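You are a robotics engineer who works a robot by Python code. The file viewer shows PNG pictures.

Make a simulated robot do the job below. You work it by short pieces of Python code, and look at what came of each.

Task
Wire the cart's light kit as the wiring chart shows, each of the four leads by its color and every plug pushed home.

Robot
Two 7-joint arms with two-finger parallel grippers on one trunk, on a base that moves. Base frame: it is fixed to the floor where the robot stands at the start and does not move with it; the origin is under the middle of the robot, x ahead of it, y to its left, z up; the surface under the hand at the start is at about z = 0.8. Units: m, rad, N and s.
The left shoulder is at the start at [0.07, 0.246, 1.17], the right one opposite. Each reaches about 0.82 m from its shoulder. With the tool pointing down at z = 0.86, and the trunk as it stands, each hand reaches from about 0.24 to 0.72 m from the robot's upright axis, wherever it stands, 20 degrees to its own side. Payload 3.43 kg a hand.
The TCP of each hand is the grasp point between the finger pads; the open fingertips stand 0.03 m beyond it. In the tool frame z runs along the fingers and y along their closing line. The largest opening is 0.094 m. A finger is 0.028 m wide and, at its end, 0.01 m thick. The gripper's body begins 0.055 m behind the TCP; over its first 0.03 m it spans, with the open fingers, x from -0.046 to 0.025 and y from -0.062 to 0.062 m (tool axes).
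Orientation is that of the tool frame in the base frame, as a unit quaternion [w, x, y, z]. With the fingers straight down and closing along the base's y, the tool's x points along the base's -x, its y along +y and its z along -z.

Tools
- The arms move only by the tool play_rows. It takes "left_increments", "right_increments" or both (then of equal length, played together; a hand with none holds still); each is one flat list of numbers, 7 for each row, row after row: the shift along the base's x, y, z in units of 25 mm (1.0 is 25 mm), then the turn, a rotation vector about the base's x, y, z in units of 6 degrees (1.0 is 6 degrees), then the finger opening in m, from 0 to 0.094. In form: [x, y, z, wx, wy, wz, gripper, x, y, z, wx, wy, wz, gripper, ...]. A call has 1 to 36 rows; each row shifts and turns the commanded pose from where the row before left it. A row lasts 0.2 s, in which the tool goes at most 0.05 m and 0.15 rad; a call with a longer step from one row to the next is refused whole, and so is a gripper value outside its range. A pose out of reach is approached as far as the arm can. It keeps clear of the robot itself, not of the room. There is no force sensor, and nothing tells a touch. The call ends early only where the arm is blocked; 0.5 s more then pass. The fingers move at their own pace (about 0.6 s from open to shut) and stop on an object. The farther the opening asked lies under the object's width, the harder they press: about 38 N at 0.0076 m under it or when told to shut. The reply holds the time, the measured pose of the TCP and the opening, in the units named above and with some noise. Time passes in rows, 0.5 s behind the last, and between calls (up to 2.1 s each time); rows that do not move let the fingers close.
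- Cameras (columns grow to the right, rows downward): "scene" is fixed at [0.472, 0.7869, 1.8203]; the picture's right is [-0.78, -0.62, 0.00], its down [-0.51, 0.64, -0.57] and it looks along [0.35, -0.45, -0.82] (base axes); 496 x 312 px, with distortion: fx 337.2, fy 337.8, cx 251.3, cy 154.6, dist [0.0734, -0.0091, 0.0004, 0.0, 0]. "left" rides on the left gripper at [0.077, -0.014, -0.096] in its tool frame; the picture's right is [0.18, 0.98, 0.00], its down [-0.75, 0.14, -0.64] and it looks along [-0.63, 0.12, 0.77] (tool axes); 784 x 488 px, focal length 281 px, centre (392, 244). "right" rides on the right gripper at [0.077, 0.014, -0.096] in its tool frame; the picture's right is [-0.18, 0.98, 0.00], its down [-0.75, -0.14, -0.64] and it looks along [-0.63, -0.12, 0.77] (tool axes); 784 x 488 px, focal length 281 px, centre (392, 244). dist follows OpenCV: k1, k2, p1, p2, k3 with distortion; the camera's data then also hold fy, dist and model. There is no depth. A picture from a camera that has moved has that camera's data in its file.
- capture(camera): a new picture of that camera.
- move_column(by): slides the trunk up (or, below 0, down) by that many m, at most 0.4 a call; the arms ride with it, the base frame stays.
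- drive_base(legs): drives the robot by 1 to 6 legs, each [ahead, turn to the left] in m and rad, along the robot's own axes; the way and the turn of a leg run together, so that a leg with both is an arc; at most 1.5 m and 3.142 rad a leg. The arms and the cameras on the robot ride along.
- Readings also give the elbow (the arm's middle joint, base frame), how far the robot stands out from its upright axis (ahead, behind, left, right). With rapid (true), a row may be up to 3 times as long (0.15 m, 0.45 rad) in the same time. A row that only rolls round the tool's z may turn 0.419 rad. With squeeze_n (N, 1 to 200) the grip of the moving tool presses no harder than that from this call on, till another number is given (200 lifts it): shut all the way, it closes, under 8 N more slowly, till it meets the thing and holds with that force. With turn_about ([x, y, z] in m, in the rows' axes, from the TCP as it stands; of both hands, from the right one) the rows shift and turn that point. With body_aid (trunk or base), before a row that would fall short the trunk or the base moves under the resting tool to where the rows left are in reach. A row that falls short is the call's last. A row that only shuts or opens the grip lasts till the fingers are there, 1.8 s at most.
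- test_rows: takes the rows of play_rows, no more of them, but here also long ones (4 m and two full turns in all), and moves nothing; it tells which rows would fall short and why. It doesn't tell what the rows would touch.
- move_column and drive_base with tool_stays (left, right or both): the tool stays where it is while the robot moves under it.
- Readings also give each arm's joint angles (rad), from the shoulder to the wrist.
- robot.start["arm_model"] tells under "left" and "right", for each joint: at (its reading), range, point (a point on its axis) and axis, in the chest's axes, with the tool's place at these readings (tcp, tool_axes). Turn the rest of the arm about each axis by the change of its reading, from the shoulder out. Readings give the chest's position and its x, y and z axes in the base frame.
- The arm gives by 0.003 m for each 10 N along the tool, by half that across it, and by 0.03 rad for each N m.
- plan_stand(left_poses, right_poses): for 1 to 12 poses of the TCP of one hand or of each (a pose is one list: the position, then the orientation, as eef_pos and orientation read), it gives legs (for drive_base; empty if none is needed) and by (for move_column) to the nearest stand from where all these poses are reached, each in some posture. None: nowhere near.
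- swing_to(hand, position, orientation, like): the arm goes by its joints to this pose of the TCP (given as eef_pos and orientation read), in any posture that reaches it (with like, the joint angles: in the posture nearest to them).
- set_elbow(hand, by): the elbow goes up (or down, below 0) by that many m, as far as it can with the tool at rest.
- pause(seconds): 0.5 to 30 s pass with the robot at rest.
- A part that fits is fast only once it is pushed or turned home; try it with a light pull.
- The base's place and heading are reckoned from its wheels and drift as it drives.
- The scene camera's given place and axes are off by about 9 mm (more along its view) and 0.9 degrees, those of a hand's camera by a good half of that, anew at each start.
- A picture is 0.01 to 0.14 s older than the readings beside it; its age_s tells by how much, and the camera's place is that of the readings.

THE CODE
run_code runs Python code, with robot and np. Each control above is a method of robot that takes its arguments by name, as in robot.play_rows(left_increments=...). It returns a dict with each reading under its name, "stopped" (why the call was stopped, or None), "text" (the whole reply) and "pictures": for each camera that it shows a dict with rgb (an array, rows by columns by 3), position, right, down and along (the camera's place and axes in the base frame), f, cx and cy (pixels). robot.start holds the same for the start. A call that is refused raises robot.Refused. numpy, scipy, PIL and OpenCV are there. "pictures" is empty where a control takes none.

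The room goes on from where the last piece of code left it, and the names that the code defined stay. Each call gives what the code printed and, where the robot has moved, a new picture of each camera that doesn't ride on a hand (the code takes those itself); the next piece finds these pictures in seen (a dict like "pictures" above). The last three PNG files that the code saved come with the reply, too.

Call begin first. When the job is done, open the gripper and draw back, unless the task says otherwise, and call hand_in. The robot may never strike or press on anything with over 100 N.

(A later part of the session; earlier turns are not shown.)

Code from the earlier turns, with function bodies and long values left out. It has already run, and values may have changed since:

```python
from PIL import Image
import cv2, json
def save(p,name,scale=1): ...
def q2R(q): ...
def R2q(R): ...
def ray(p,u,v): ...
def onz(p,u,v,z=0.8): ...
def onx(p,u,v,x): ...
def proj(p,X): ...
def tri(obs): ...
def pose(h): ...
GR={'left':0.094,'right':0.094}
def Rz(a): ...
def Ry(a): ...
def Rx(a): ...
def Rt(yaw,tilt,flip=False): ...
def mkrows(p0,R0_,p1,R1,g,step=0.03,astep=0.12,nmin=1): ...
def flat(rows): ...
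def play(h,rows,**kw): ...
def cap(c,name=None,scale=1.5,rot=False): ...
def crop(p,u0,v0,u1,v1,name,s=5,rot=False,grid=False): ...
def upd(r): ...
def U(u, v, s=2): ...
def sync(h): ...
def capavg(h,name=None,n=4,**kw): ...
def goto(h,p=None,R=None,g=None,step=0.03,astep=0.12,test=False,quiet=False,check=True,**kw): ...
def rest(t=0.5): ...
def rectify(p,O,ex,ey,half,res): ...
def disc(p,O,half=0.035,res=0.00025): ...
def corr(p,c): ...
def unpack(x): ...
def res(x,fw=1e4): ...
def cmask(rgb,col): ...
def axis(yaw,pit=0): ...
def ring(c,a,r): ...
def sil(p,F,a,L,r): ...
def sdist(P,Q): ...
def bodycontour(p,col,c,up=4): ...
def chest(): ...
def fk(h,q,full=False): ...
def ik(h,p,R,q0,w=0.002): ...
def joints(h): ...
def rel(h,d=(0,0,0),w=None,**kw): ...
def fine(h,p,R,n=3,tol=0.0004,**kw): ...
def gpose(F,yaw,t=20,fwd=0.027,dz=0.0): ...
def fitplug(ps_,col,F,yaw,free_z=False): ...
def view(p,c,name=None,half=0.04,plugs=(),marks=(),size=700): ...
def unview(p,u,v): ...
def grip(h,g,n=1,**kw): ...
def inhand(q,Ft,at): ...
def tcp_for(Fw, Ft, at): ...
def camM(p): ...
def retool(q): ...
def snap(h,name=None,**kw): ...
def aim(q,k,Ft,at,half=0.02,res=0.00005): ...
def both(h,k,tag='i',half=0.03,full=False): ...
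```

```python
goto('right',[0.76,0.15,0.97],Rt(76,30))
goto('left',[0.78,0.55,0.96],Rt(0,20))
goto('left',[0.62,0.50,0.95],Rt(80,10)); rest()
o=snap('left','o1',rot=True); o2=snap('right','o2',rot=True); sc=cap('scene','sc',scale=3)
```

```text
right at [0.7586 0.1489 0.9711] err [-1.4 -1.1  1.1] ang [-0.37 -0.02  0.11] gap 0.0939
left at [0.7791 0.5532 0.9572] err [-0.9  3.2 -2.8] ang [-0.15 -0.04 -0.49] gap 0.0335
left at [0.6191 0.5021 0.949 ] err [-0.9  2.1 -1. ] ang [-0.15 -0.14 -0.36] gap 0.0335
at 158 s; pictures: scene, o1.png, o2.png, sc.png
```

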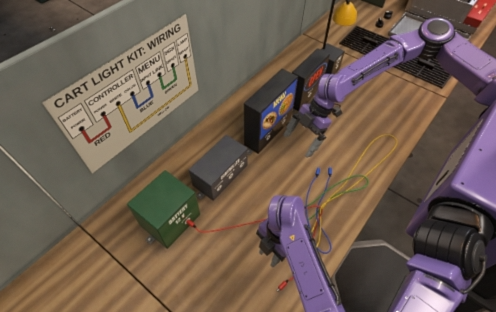

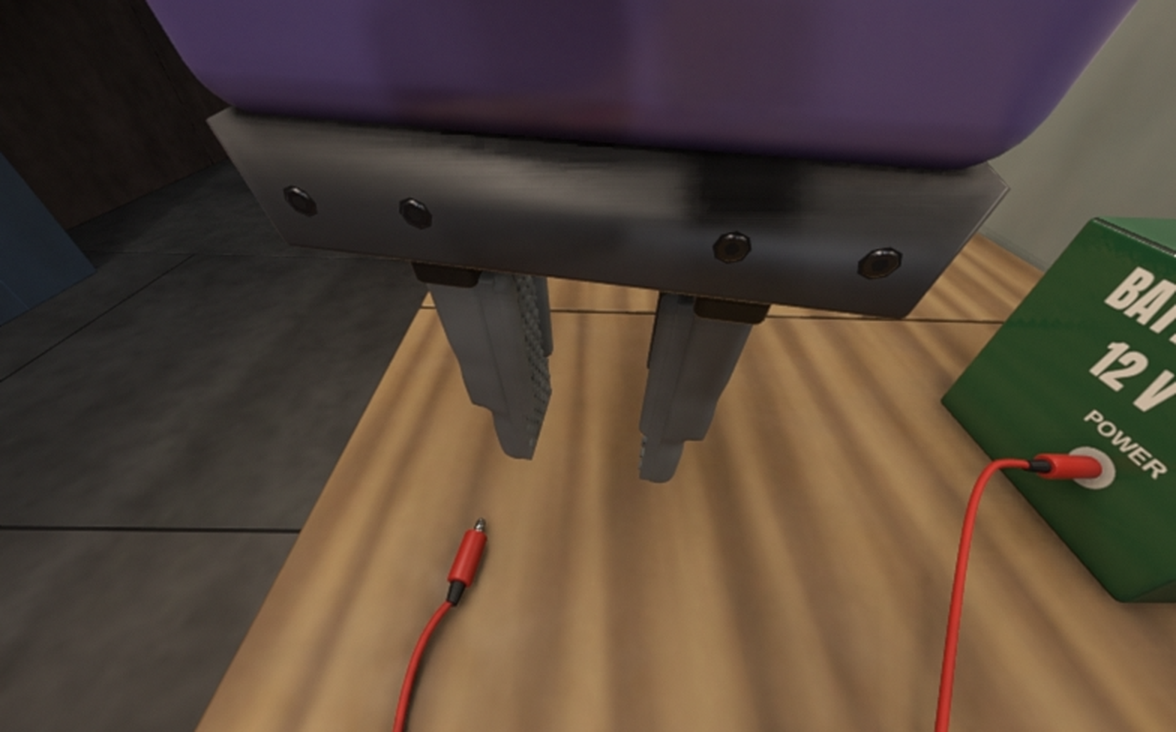

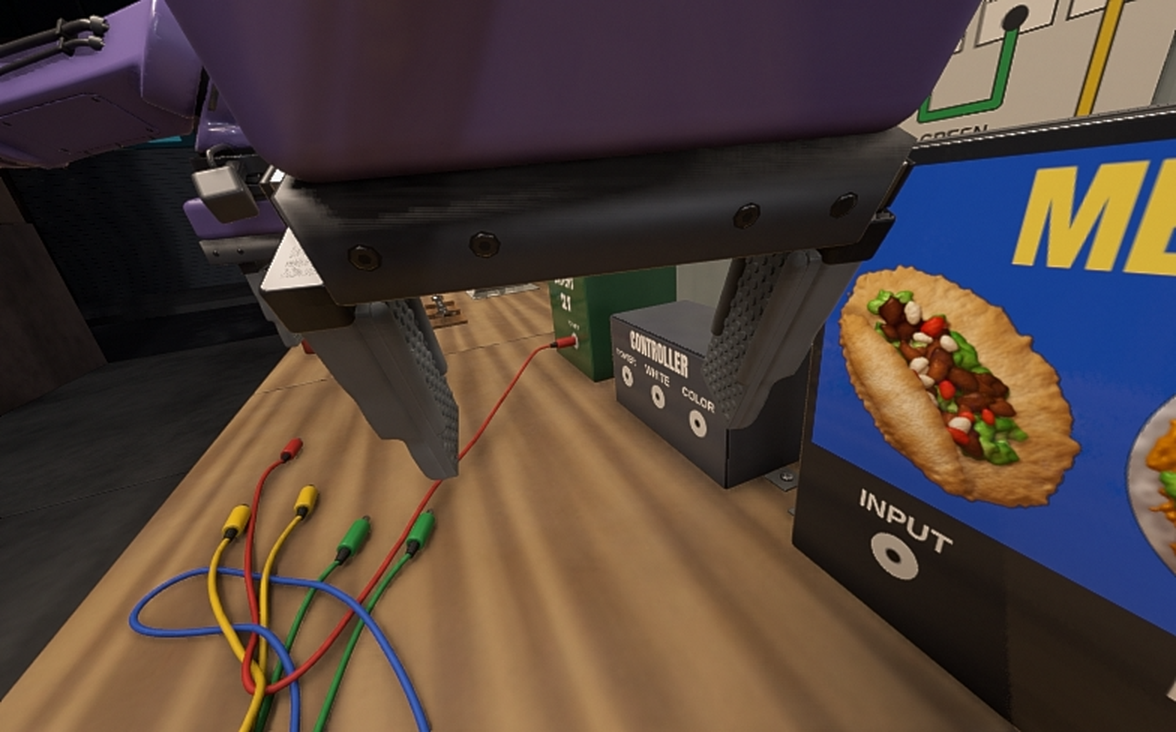

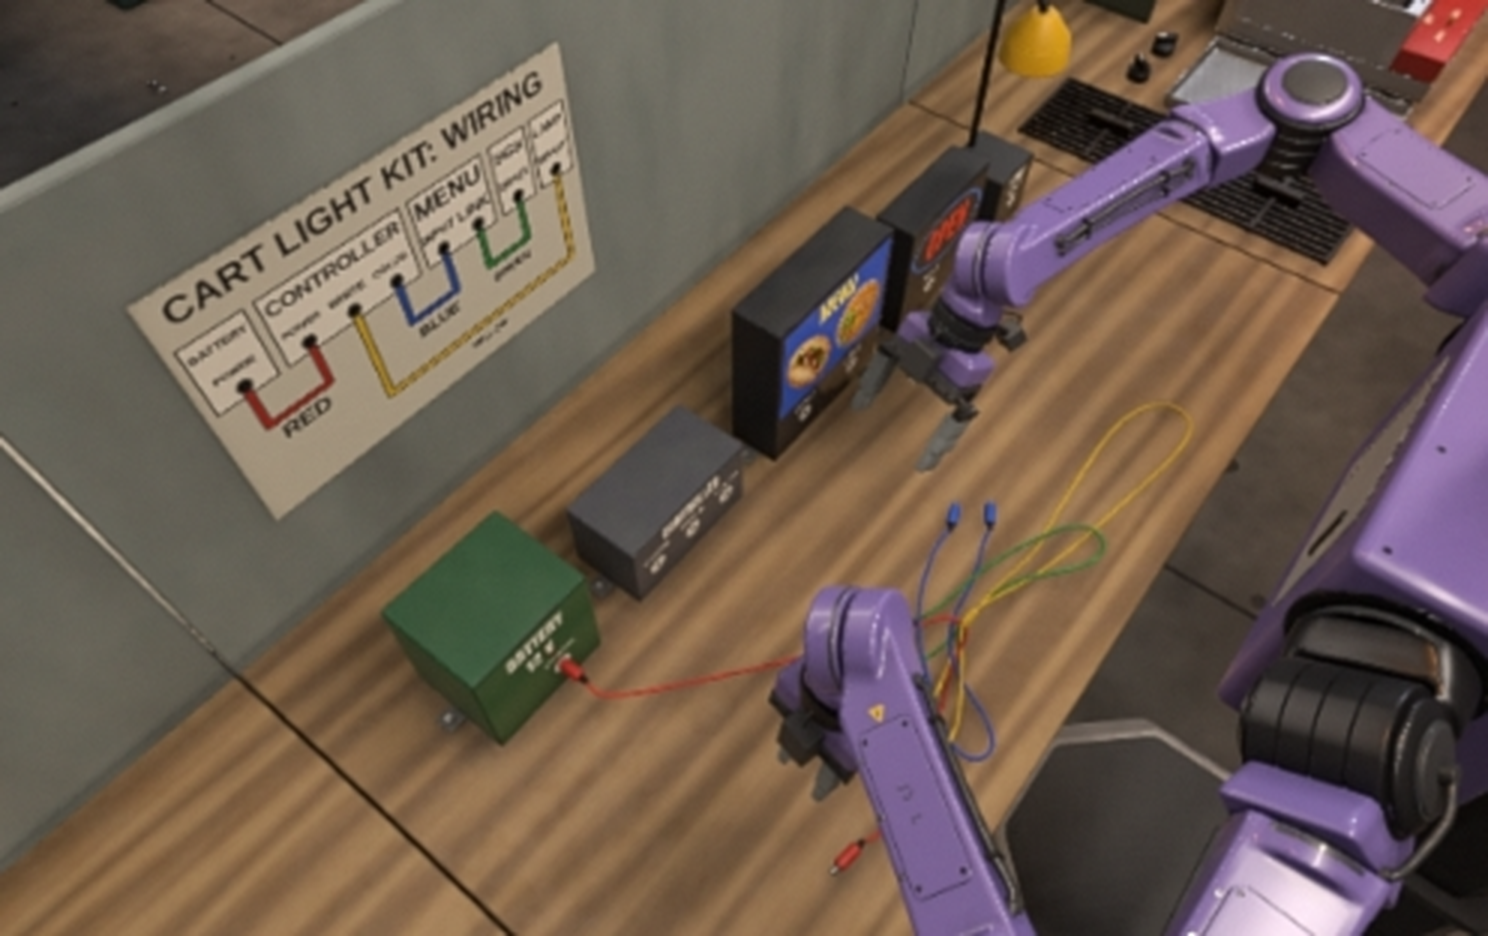

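```python
goto('right',[0.74,-0.05,1.0],Rt(60,20))
GR['left']=0.094
goto('left',[0.64,0.30,0.93],Rt(5,-12)); rest(); t1=snap('left','t1',rot=True,scale=2)
goto('left',[0.60,0.26,0.90],Rt(5,-12)); rest(); t2=snap('left','t2',rot=True,scale=2)
def top(p,c,half,name=None,res=0.0004,z=0.805):
    im=rectify(p,[c[0],c[1],z],[0,-1,0],[-1,0,0],half,res)
    if name: Image.fromarray(im).save(name+'.png')
    return im
top(t1,(0.60,0.28),(0.22,0.12),'top',res=0.0003);
```

```text
right at [ 0.7398 -0.0501  0.9997] err [-0.2 -0.1 -0.3] ang [-0.25  0.15  0.31] gap 0.0939
left at [0.6412 0.2993 0.9296] err [ 1.2 -0.7 -0.4] ang [-0.22  0.52 -0.25] gap 0.0931
left at [0.5992 0.2625 0.8979] err [-0.8  2.5 -2.1] ang [-0.21  0.18 -0.37] gap 0.0931
at 165 s; pictures: scene, t1.png, t2.png, top.png
```

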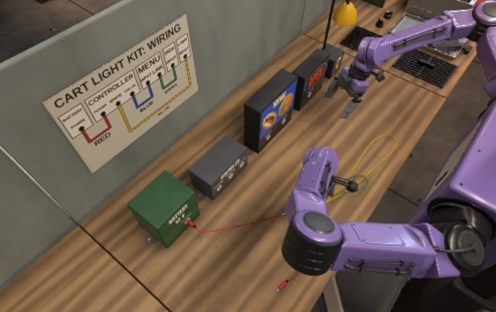

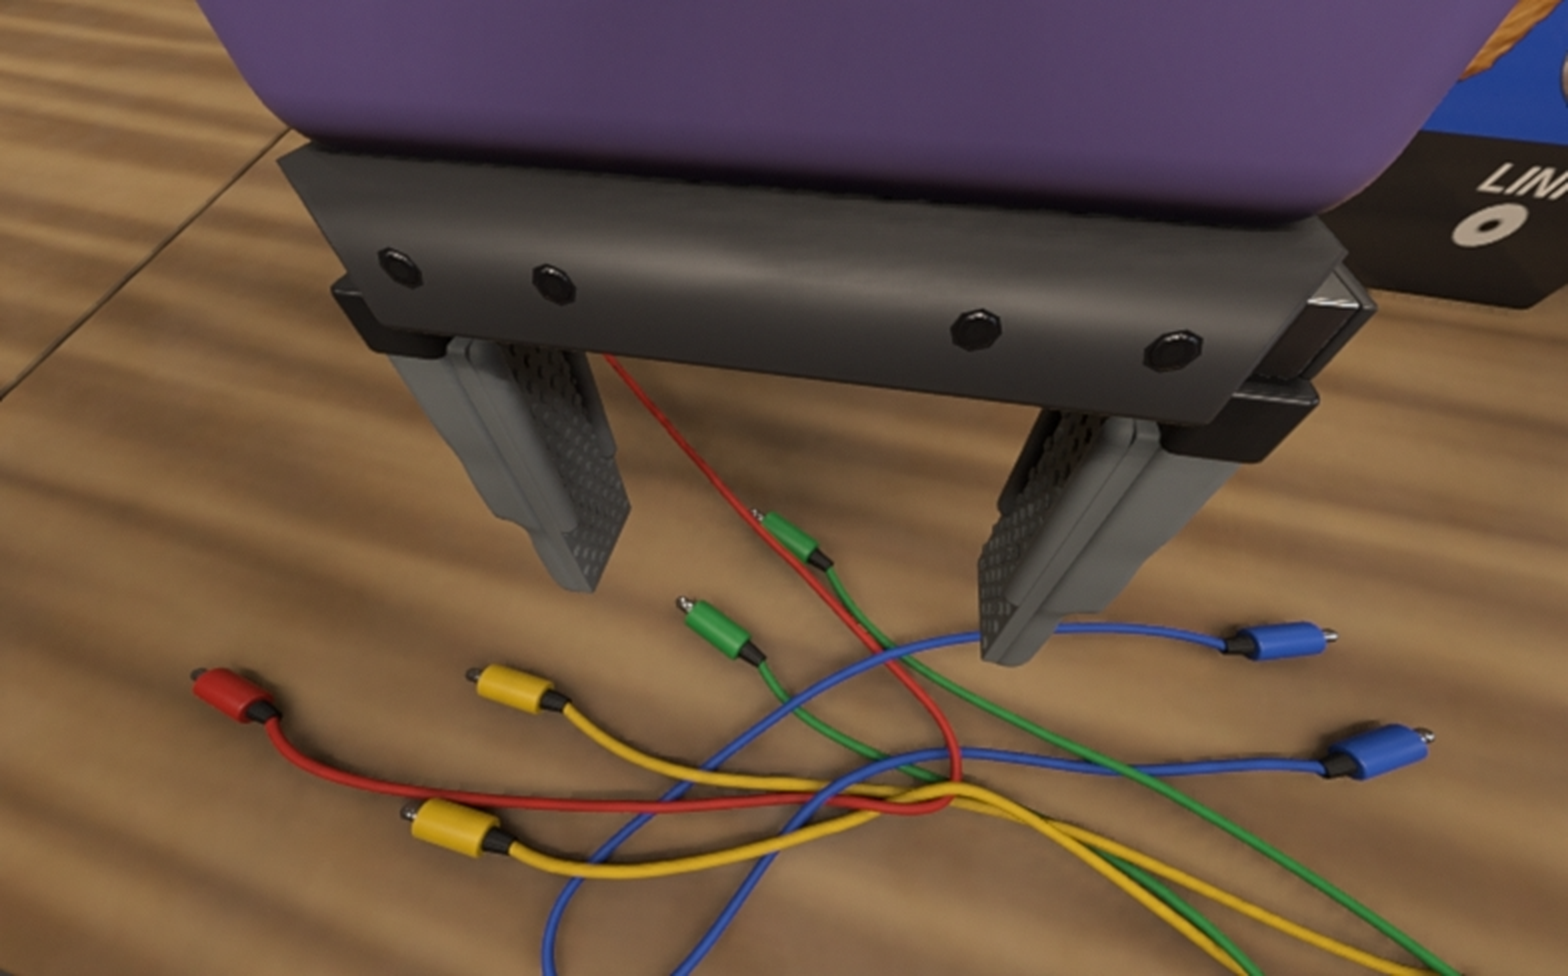

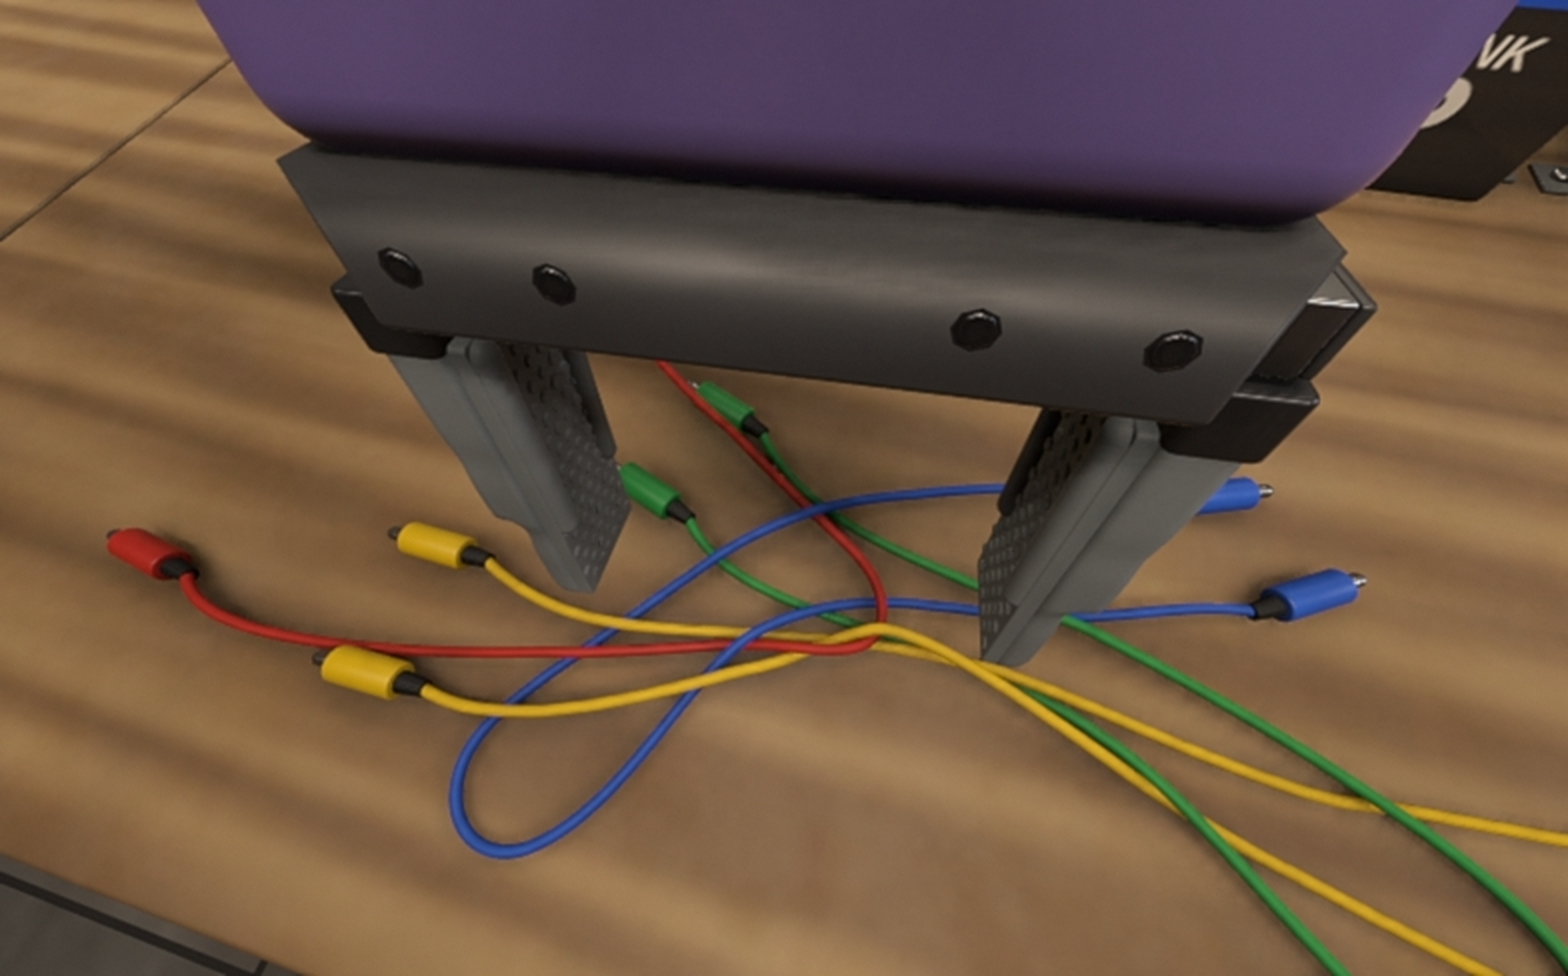

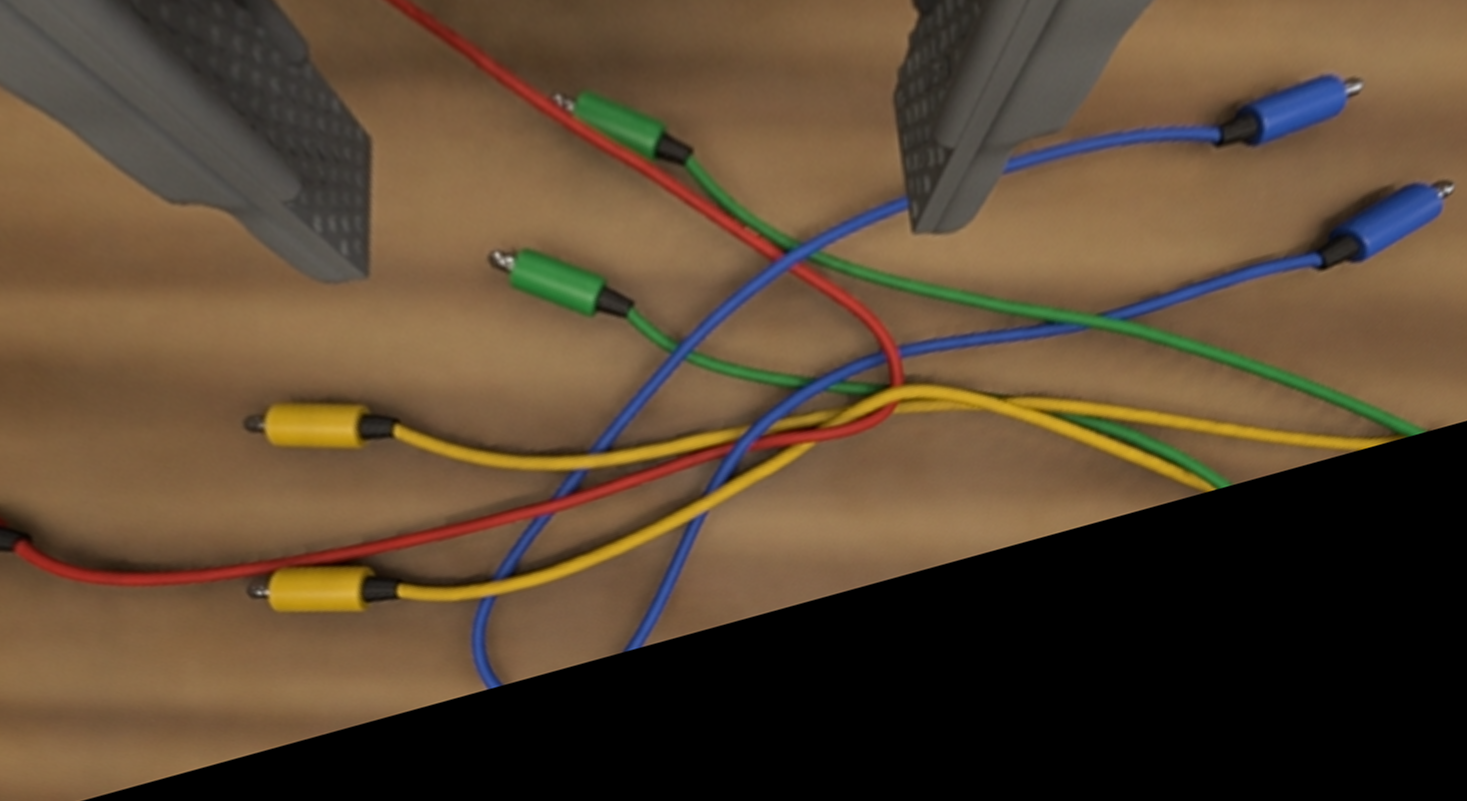

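```python
goto('left',[0.66,0.48,1.02],Rt(5,0))
goto('right',[0.63,0.06,0.98],Rt(-10,-10)); rest(); t3=snap('right','t3',rot=True,scale=2)
def topg(p,c,half,name,res=0.0004,z=0.803,gs=0.05,marks=()):
    im=top(p,c,half,None,res,z).copy(); H,W=im.shape[:2]
    for x in np.arange(np.ceil((c[0]-half[1])/gs)*gs,c[0]+half[1],gs):
        v=int(H//2-(x-c[0])/res); cv2.putText(im,'%.2f'%x,(2,v-2),0,0.5,(255,255,255),1)
        for y in np.arange(np.ceil((c[1]-half[0])/gs)*gs,c[1]+half[0],gs):
            u=int(W//2-(y-c[1])/res); cv2.drawMarker(im,(u,v),(255,255,255),cv2.MARKER_CROSS,8,1); cv2.putText(im,'%.2f'%y,(u-15,H-6),0,0.5,(255,255,255),1)
    for m in marks: cv2.drawMarker(im,(int(W//2-(m[1]-c[1])/res),int(H//2-(m[0]-c[0])/res)),(255,0,255),cv2.MARKER_TILTED_CROSS,12,1)
    Image.fromarray(im).save(name+'.png')
topg(t3,(0.60,0.08),(0.30,0.15),'top')
```

```text
left at [0.6592 0.4816 1.0196] err [-0.8  1.6 -0.4] ang [-0.58  0.09 -0.3 ] gap 0.0931
right at [0.6296 0.0586 0.9836] err [-0.4 -1.4  3.6] ang [-0.06  0.26 -0.13] gap 0.0939
at 170 s; pictures: scene, t3.png, top.png
```

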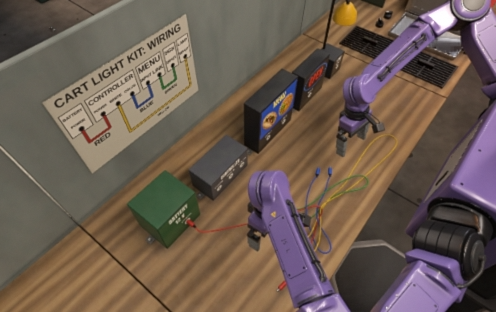

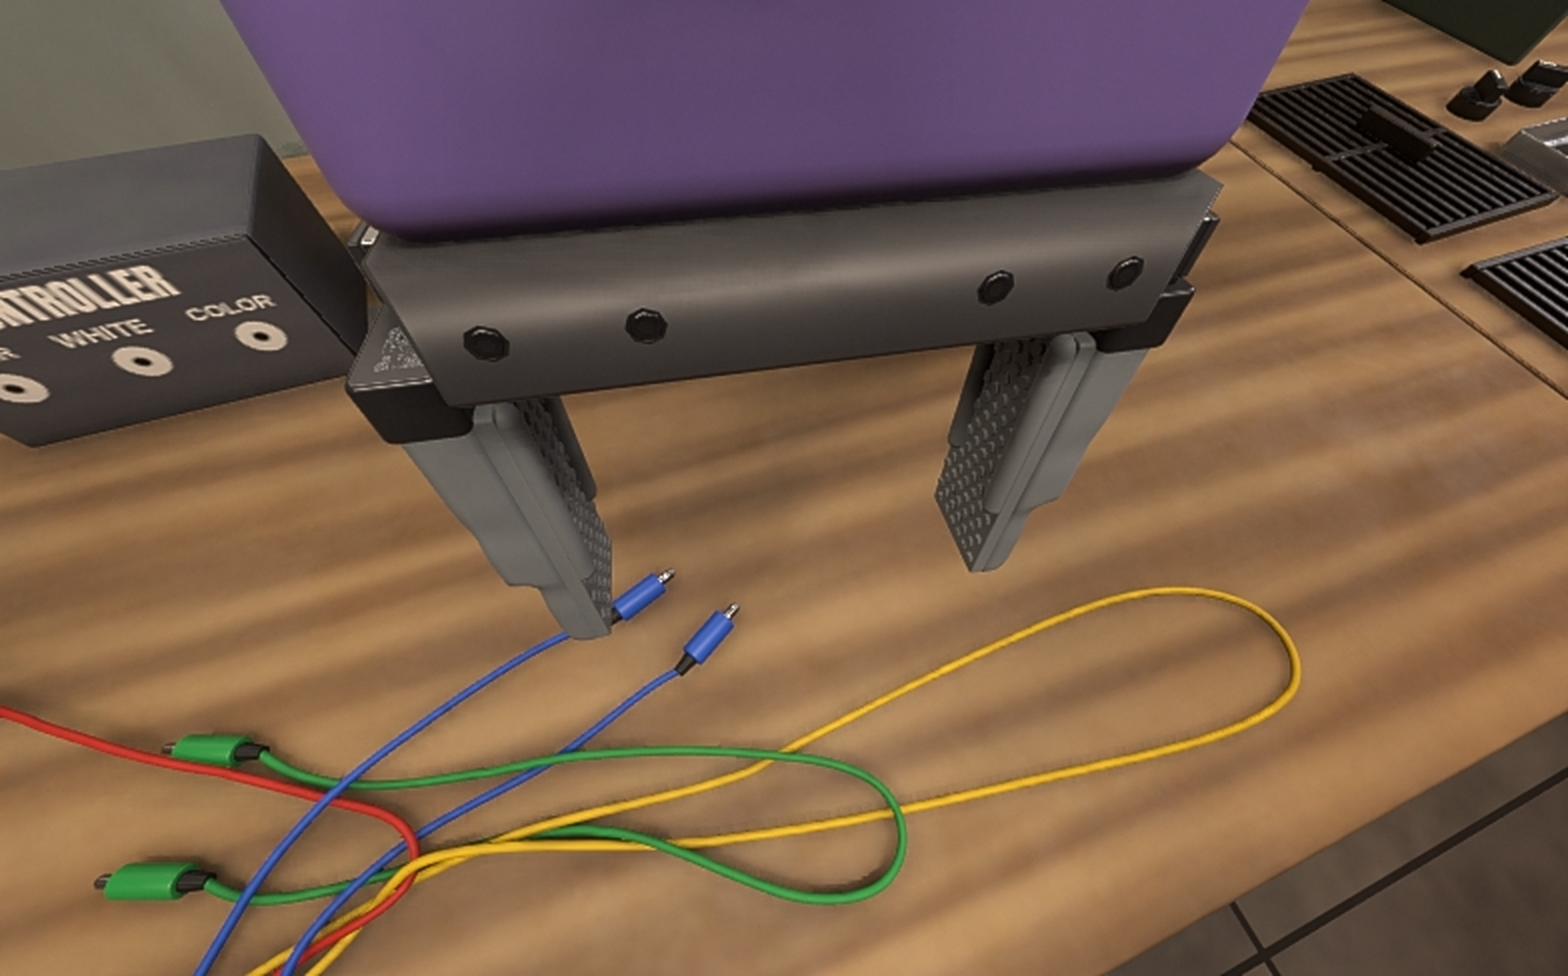

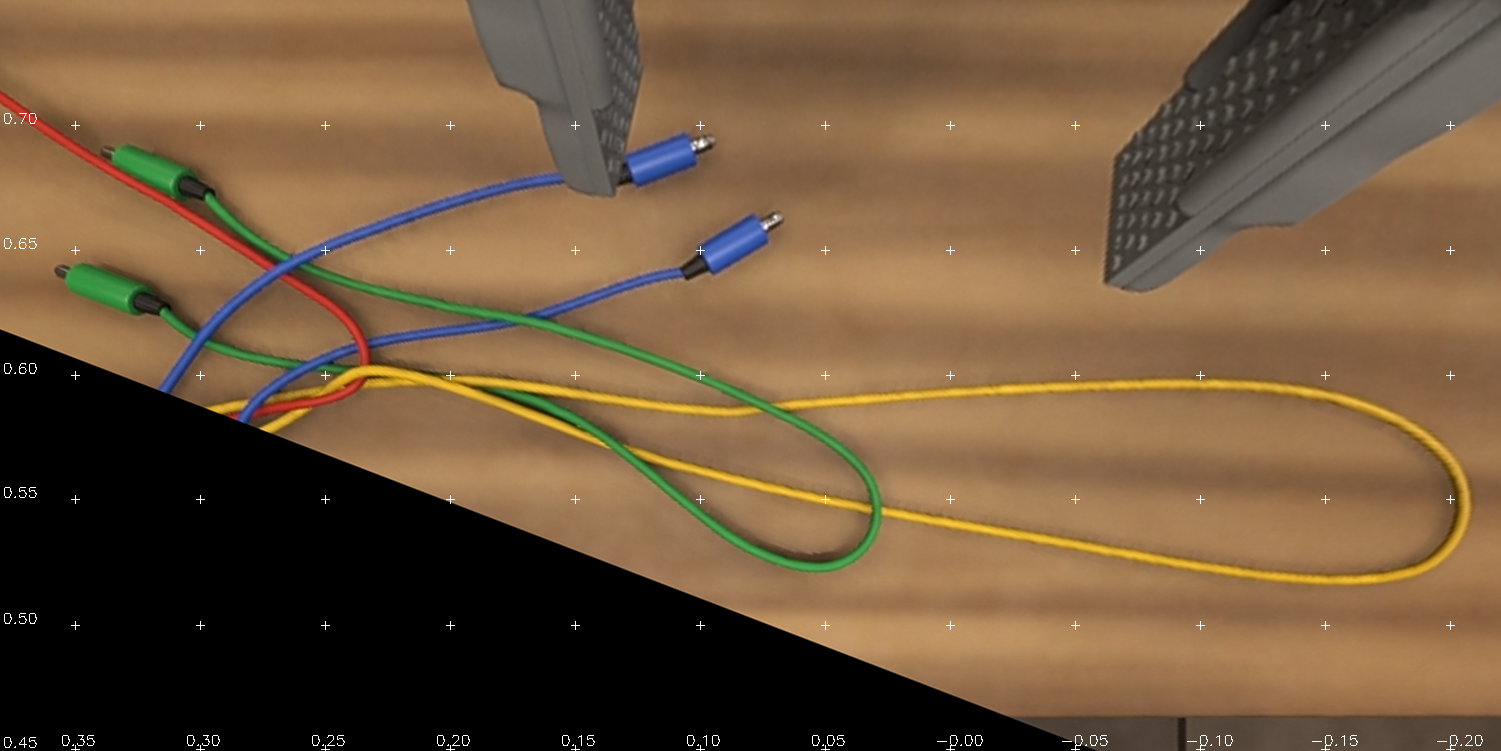

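```python
goto('left',[0.72,0.55,1.0],Rt(-50,15))
goto('left',[0.70,0.50,1.0],Rt(-105,25))
G=np.array([0.5265,0.068,0.803]); Rg=Rt(72,0)
goto('right',[0.56,0.068,0.93],Rg,g=0.02)
goto('right',[G[0],G[1],0.86],Rg); rest()
t4=snap('right','t4',rot=True); w=snap('left','w',rot=True)
topg(t4,(0.54,0.05),(0.08,0.06),'top',res=0.00015,gs=0.02,marks=[G,t4['tp']])
```

```text
left at [0.7218 0.5519 0.9971] err [ 1.8  1.9 -2.9] ang [ 0.27  0.13 -0.48] gap 0.0931
left at [0.7017 0.4991 0.9987] err [ 1.7 -0.9 -1.3] ang [ 0.2  -0.03 -0.4 ] gap 0.0931
right at [0.5594 0.0672 0.934 ] err [-0.6 -0.8  4. ] ang [-0.2   0.28  0.18] gap 0.0199
right at [0.5264 0.0672 0.8637] err [-0.1 -0.8  3.7] ang [-0.13  0.19  0.02] gap 0.0199
at 180 s; pictures: scene, t4.png, w.png, top.png
```

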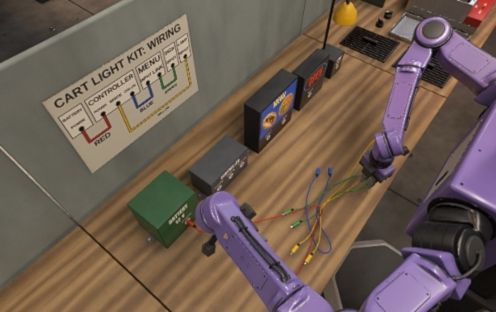

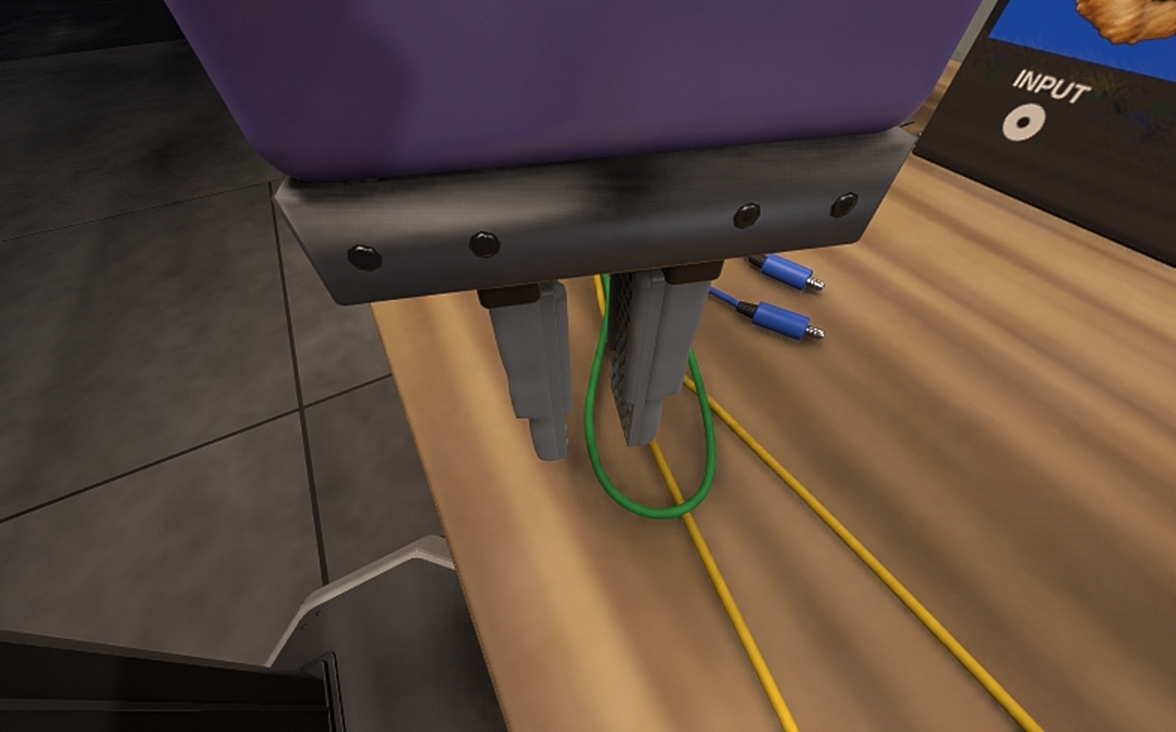

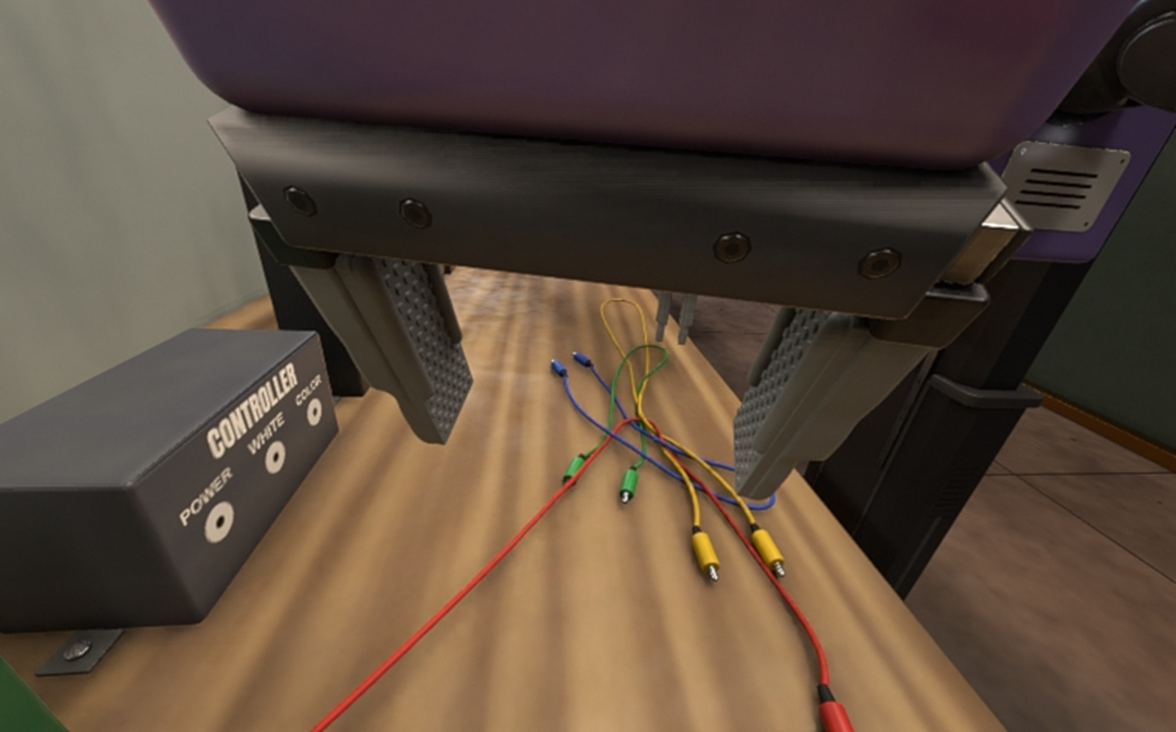

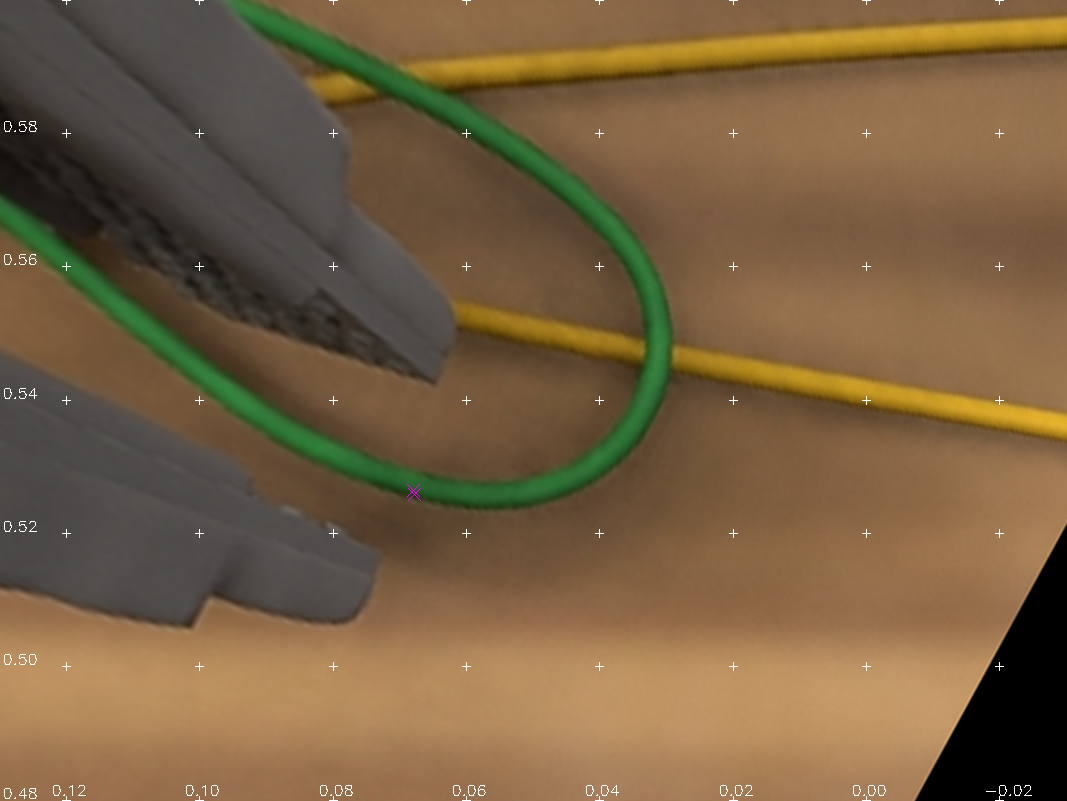

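```python
def est(h):
    q=snap(h); return (q['tp']+pose(h)[0])/2
e=est('right'); print(e)
rel('right',np.array([0.527,0.068,0.838])-e,g=0.016,step=0.01); e=est('right'); print(e)
rel('right',[0,0,0.8303-e[2]],step=0.003); print(est('right'))
grip('right',0.0,4,squeeze_n=12); g=snap('right','g',rot=True)
rel('right',[0.02,0.03,0.08],step=0.01); rest()
g=snap('right','g2',rot=True); w=snap('left','w',rot=True)
```

```text
[0.5262 0.0676 0.8629]
right at [0.5269 0.067  0.8369] err [-0.4 -1.4  1.8] ang [-0.13  0.19  0.02] gap 0.0158
[0.5261 0.0668 0.8366]
right at [0.5264 0.0676 0.8322] err [-0.9 -0.8  3.4] ang [-0.13  0.19  0.02] gap 0.0158
[0.5267 0.0674 0.832 ]
right gap 0.0033 [0.5265 0.0676 0.832 ]
right at [0.546  0.0967 0.9106] err [-1.3 -1.7  1.8] ang [-0.13  0.19  0.02] gap 0.0033
at 186 s; pictures: scene, g.png, g2.png, w.png
```

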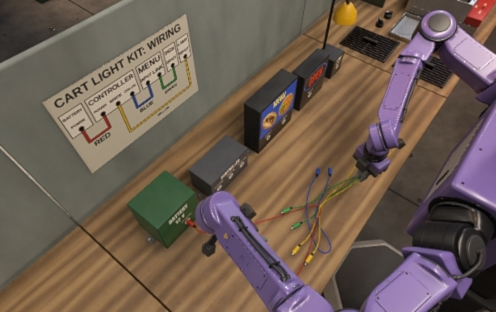

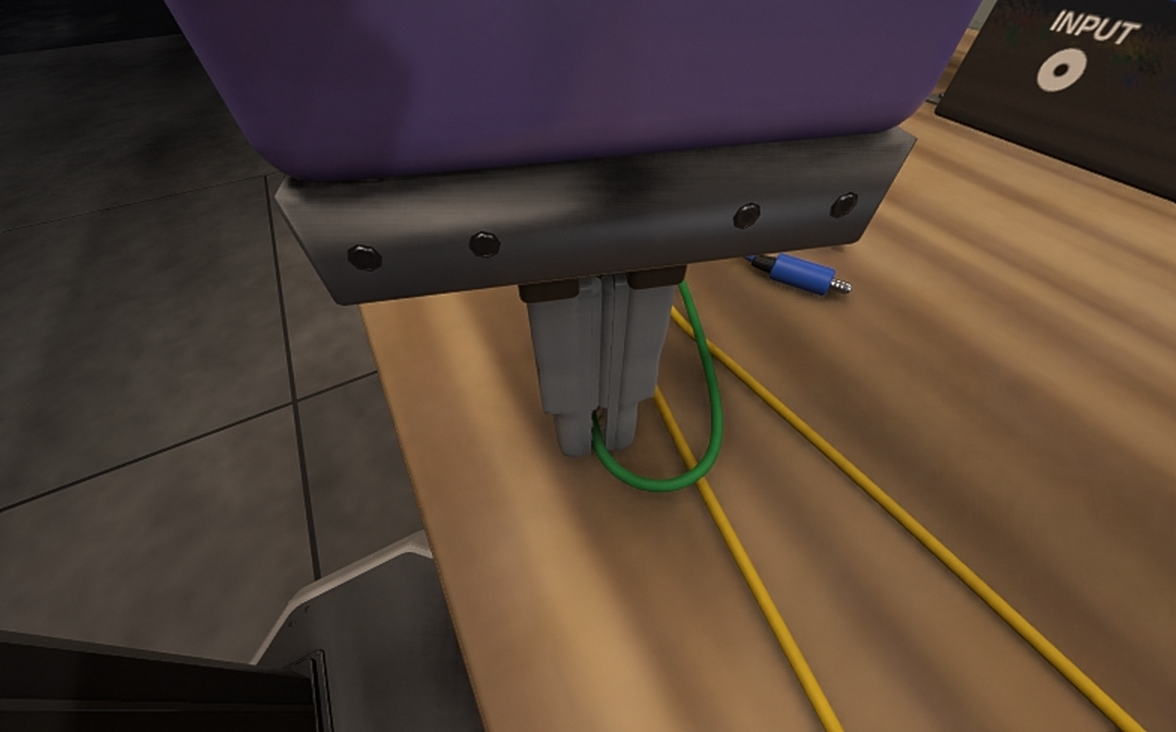

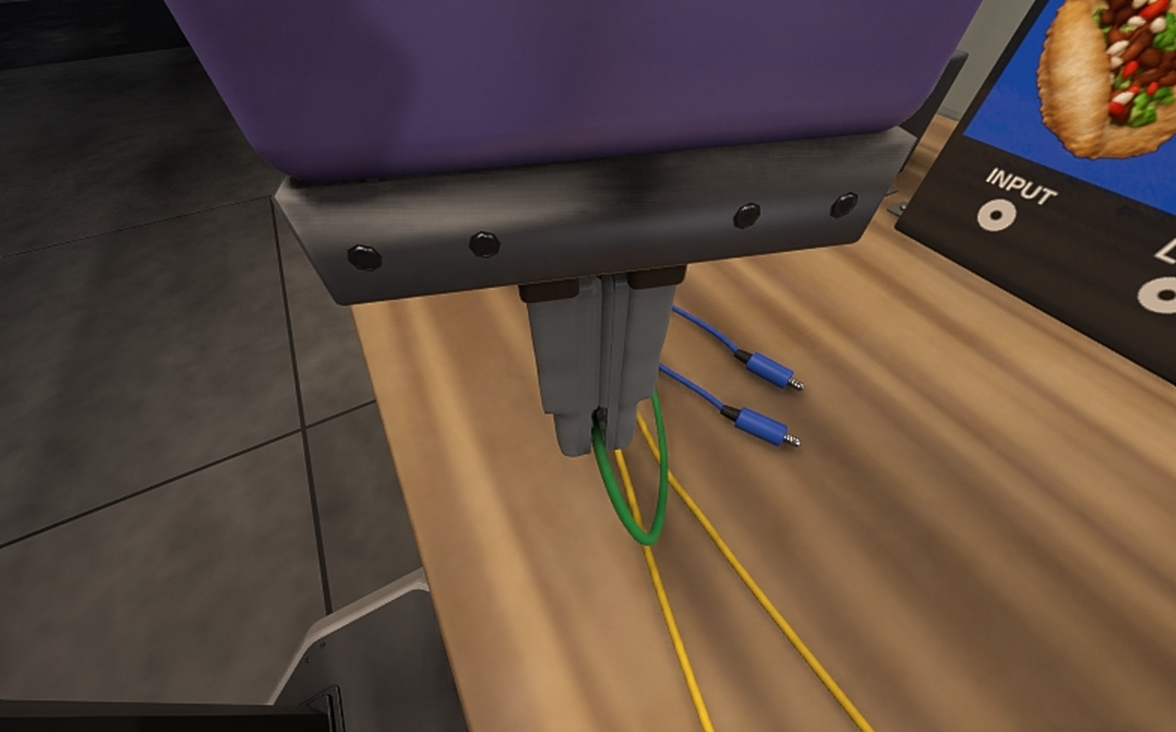

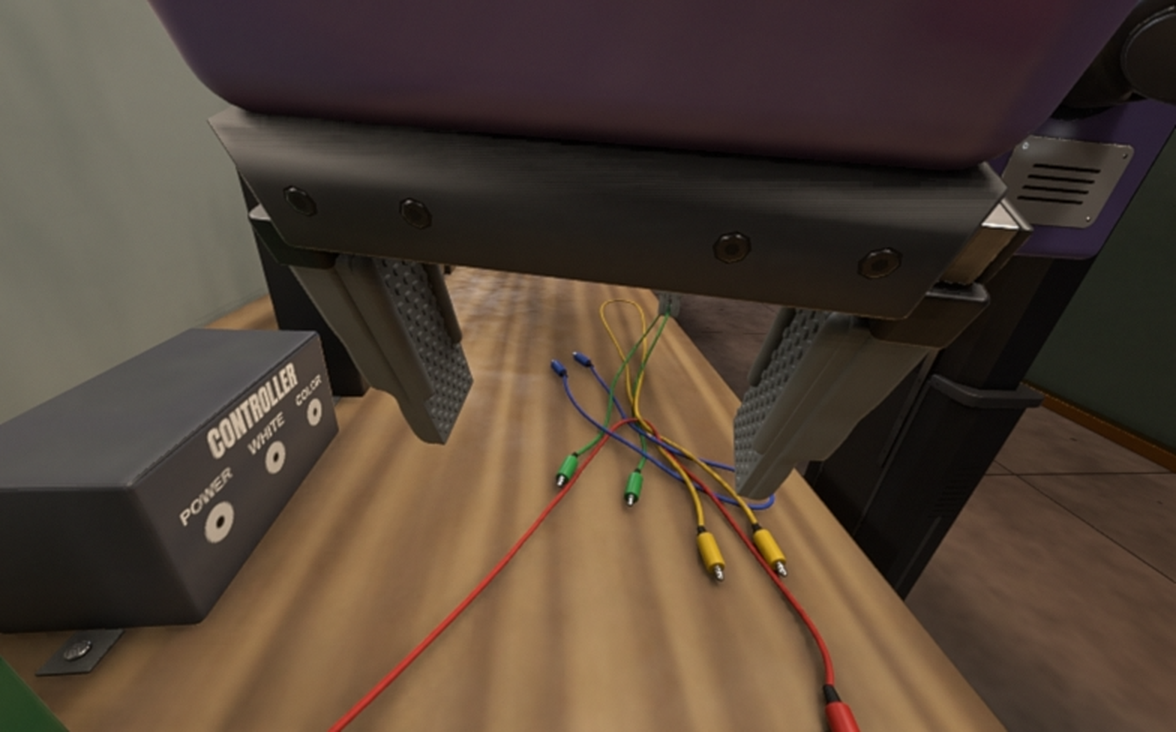

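```python
goto('left',[0.70,0.52,0.97],Rt(-105,35))
def wz(name,c=(0.62,0.25,0.87),half=0.2,h='left'):
    w=snap(h); return view(w,c,half=half,size=760)
goto('right',[0.60,0.17,1.0],step=0.01); rest(); A=wz('a')
goto('right',[0.62,0.20,1.07],step=0.008); rest(); B=wz('b')
Image.fromarray(np.hstack([A,B])).save('v.png')
```

```text
left at [0.6983 0.5205 0.9685] err [-1.7  0.5 -1.5] ang [ 0.34 -0.52 -0.27] gap 0.0931
right at [0.6026 0.1676 1.0023] err [ 2.6 -2.4  2.3] ang [-0.13  0.19  0.02] gap 0.0033
right at [0.6196 0.1993 1.0722] err [-0.4 -0.7  2.2] ang [-0.13  0.19  0.02] gap 0.0033
at 194 s; pictures: scene, v.png
```

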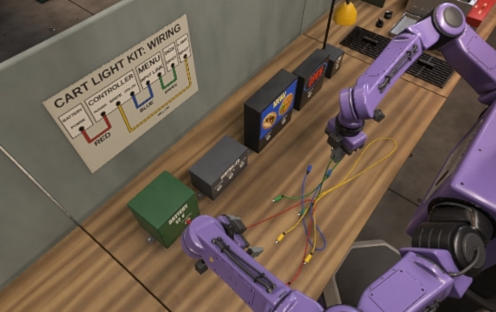

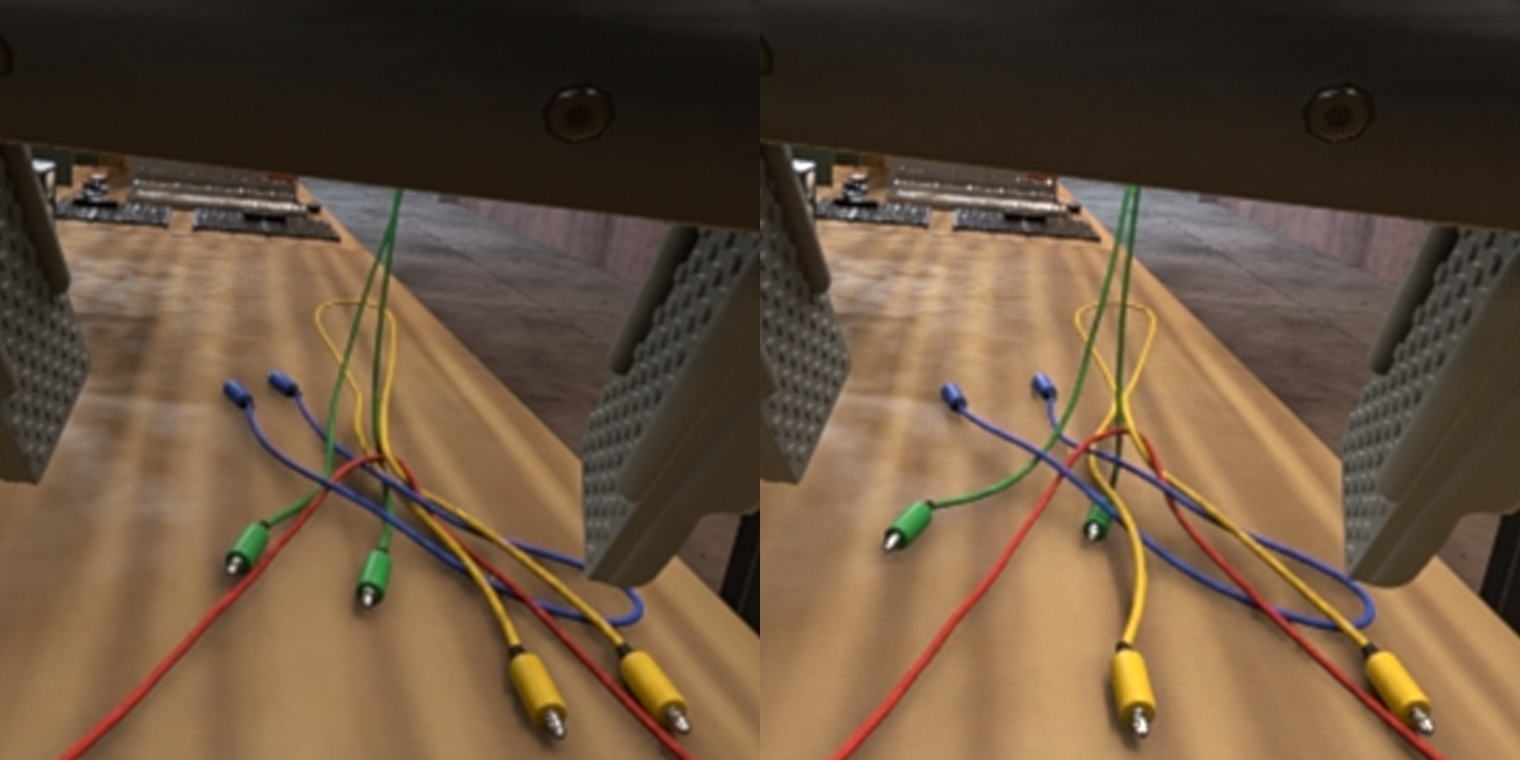

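```python
goto('right',[0.63,0.19,1.13],step=0.006); rest(); A=wz('a')
goto('right',[0.64,0.18,1.19],step=0.006); rest(); B=wz('b')
Image.fromarray(np.hstack([A,B])).save('v.png')
```

```text
right at [0.629  0.188  1.1326] err [-1.  -2.   2.6] ang [-0.13  0.19  0.02] gap 0.0033
right at [0.6402 0.1785 1.1931] err [ 0.2 -1.5  3.1] ang [-0.13  0.19  0.02] gap 0.0033
at 203 s; pictures: scene, v.png
```

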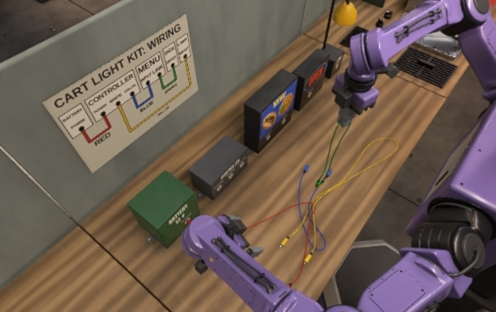

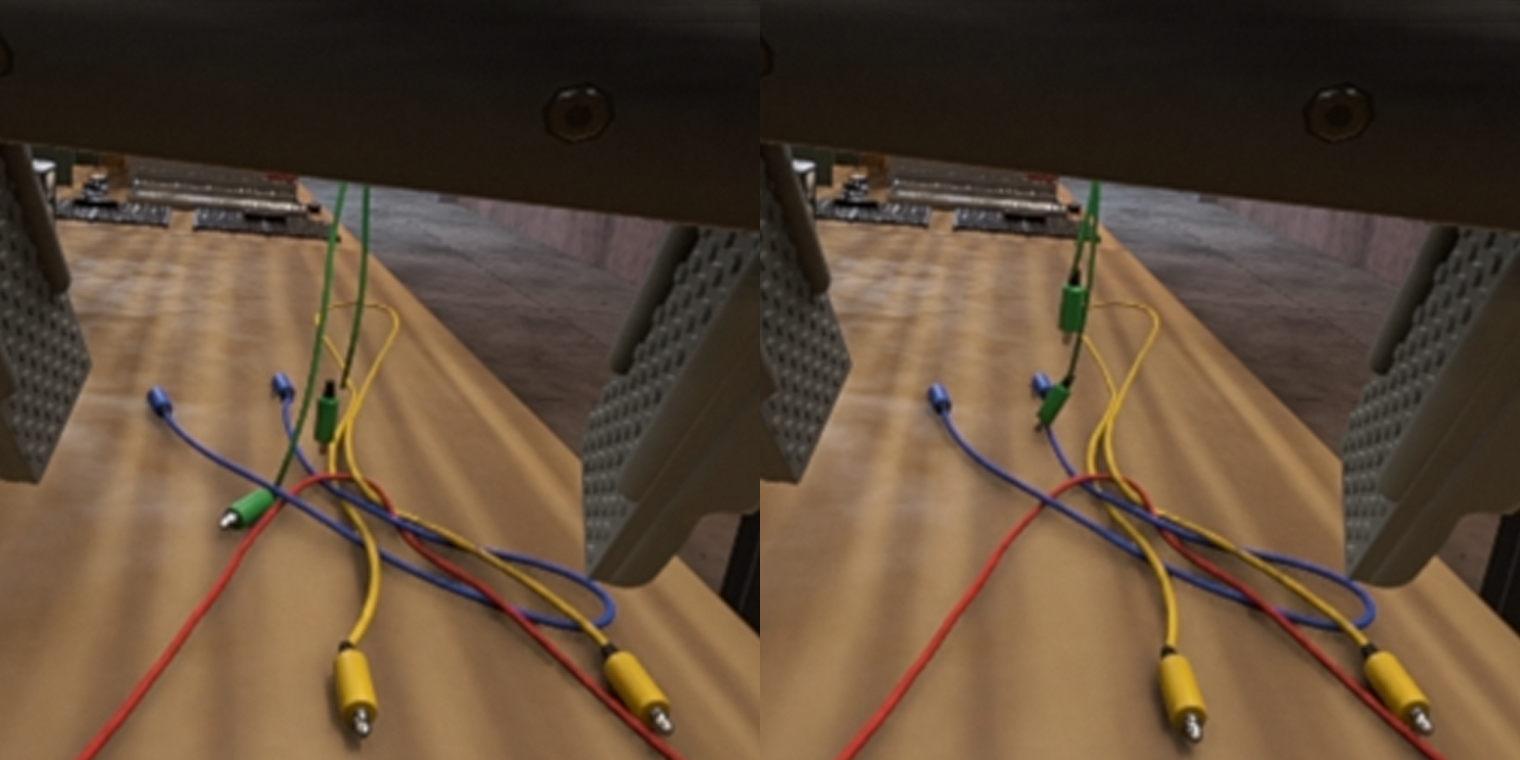

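```python
goto('right',[0.64,0.18,1.235],step=0.01)
goto('right',[0.79,0.0,1.235],step=0.008); rest(1.5)
A=wz('a',c=(0.78,0.0,0.87),half=0.2)
goto('right',[0.785,0.0,1.185],step=0.006); rest(0.5)
B=wz('a',c=(0.78,0.0,0.87),half=0.2)
Image.fromarray(np.hstack([A,B])).save('v.png'); sc=cap('scene','sc',scale=3)
```

```text
right at [0.6411 0.1789 1.2388] err [ 1.1 -1.1  3.8] ang [-0.13  0.19  0.02] gap 0.0033
right at [ 0.7909 -0.0022  1.2378] err [ 0.9 -2.2  2.8] ang [-0.13  0.19  0.02] gap 0.0033
right at [ 0.785 -0.002  1.187] err [ 0. -2.  2.] ang [-0.04  0.25  0.02] gap 0.0033
at 221 s; pictures: scene, v.png, sc.png
```

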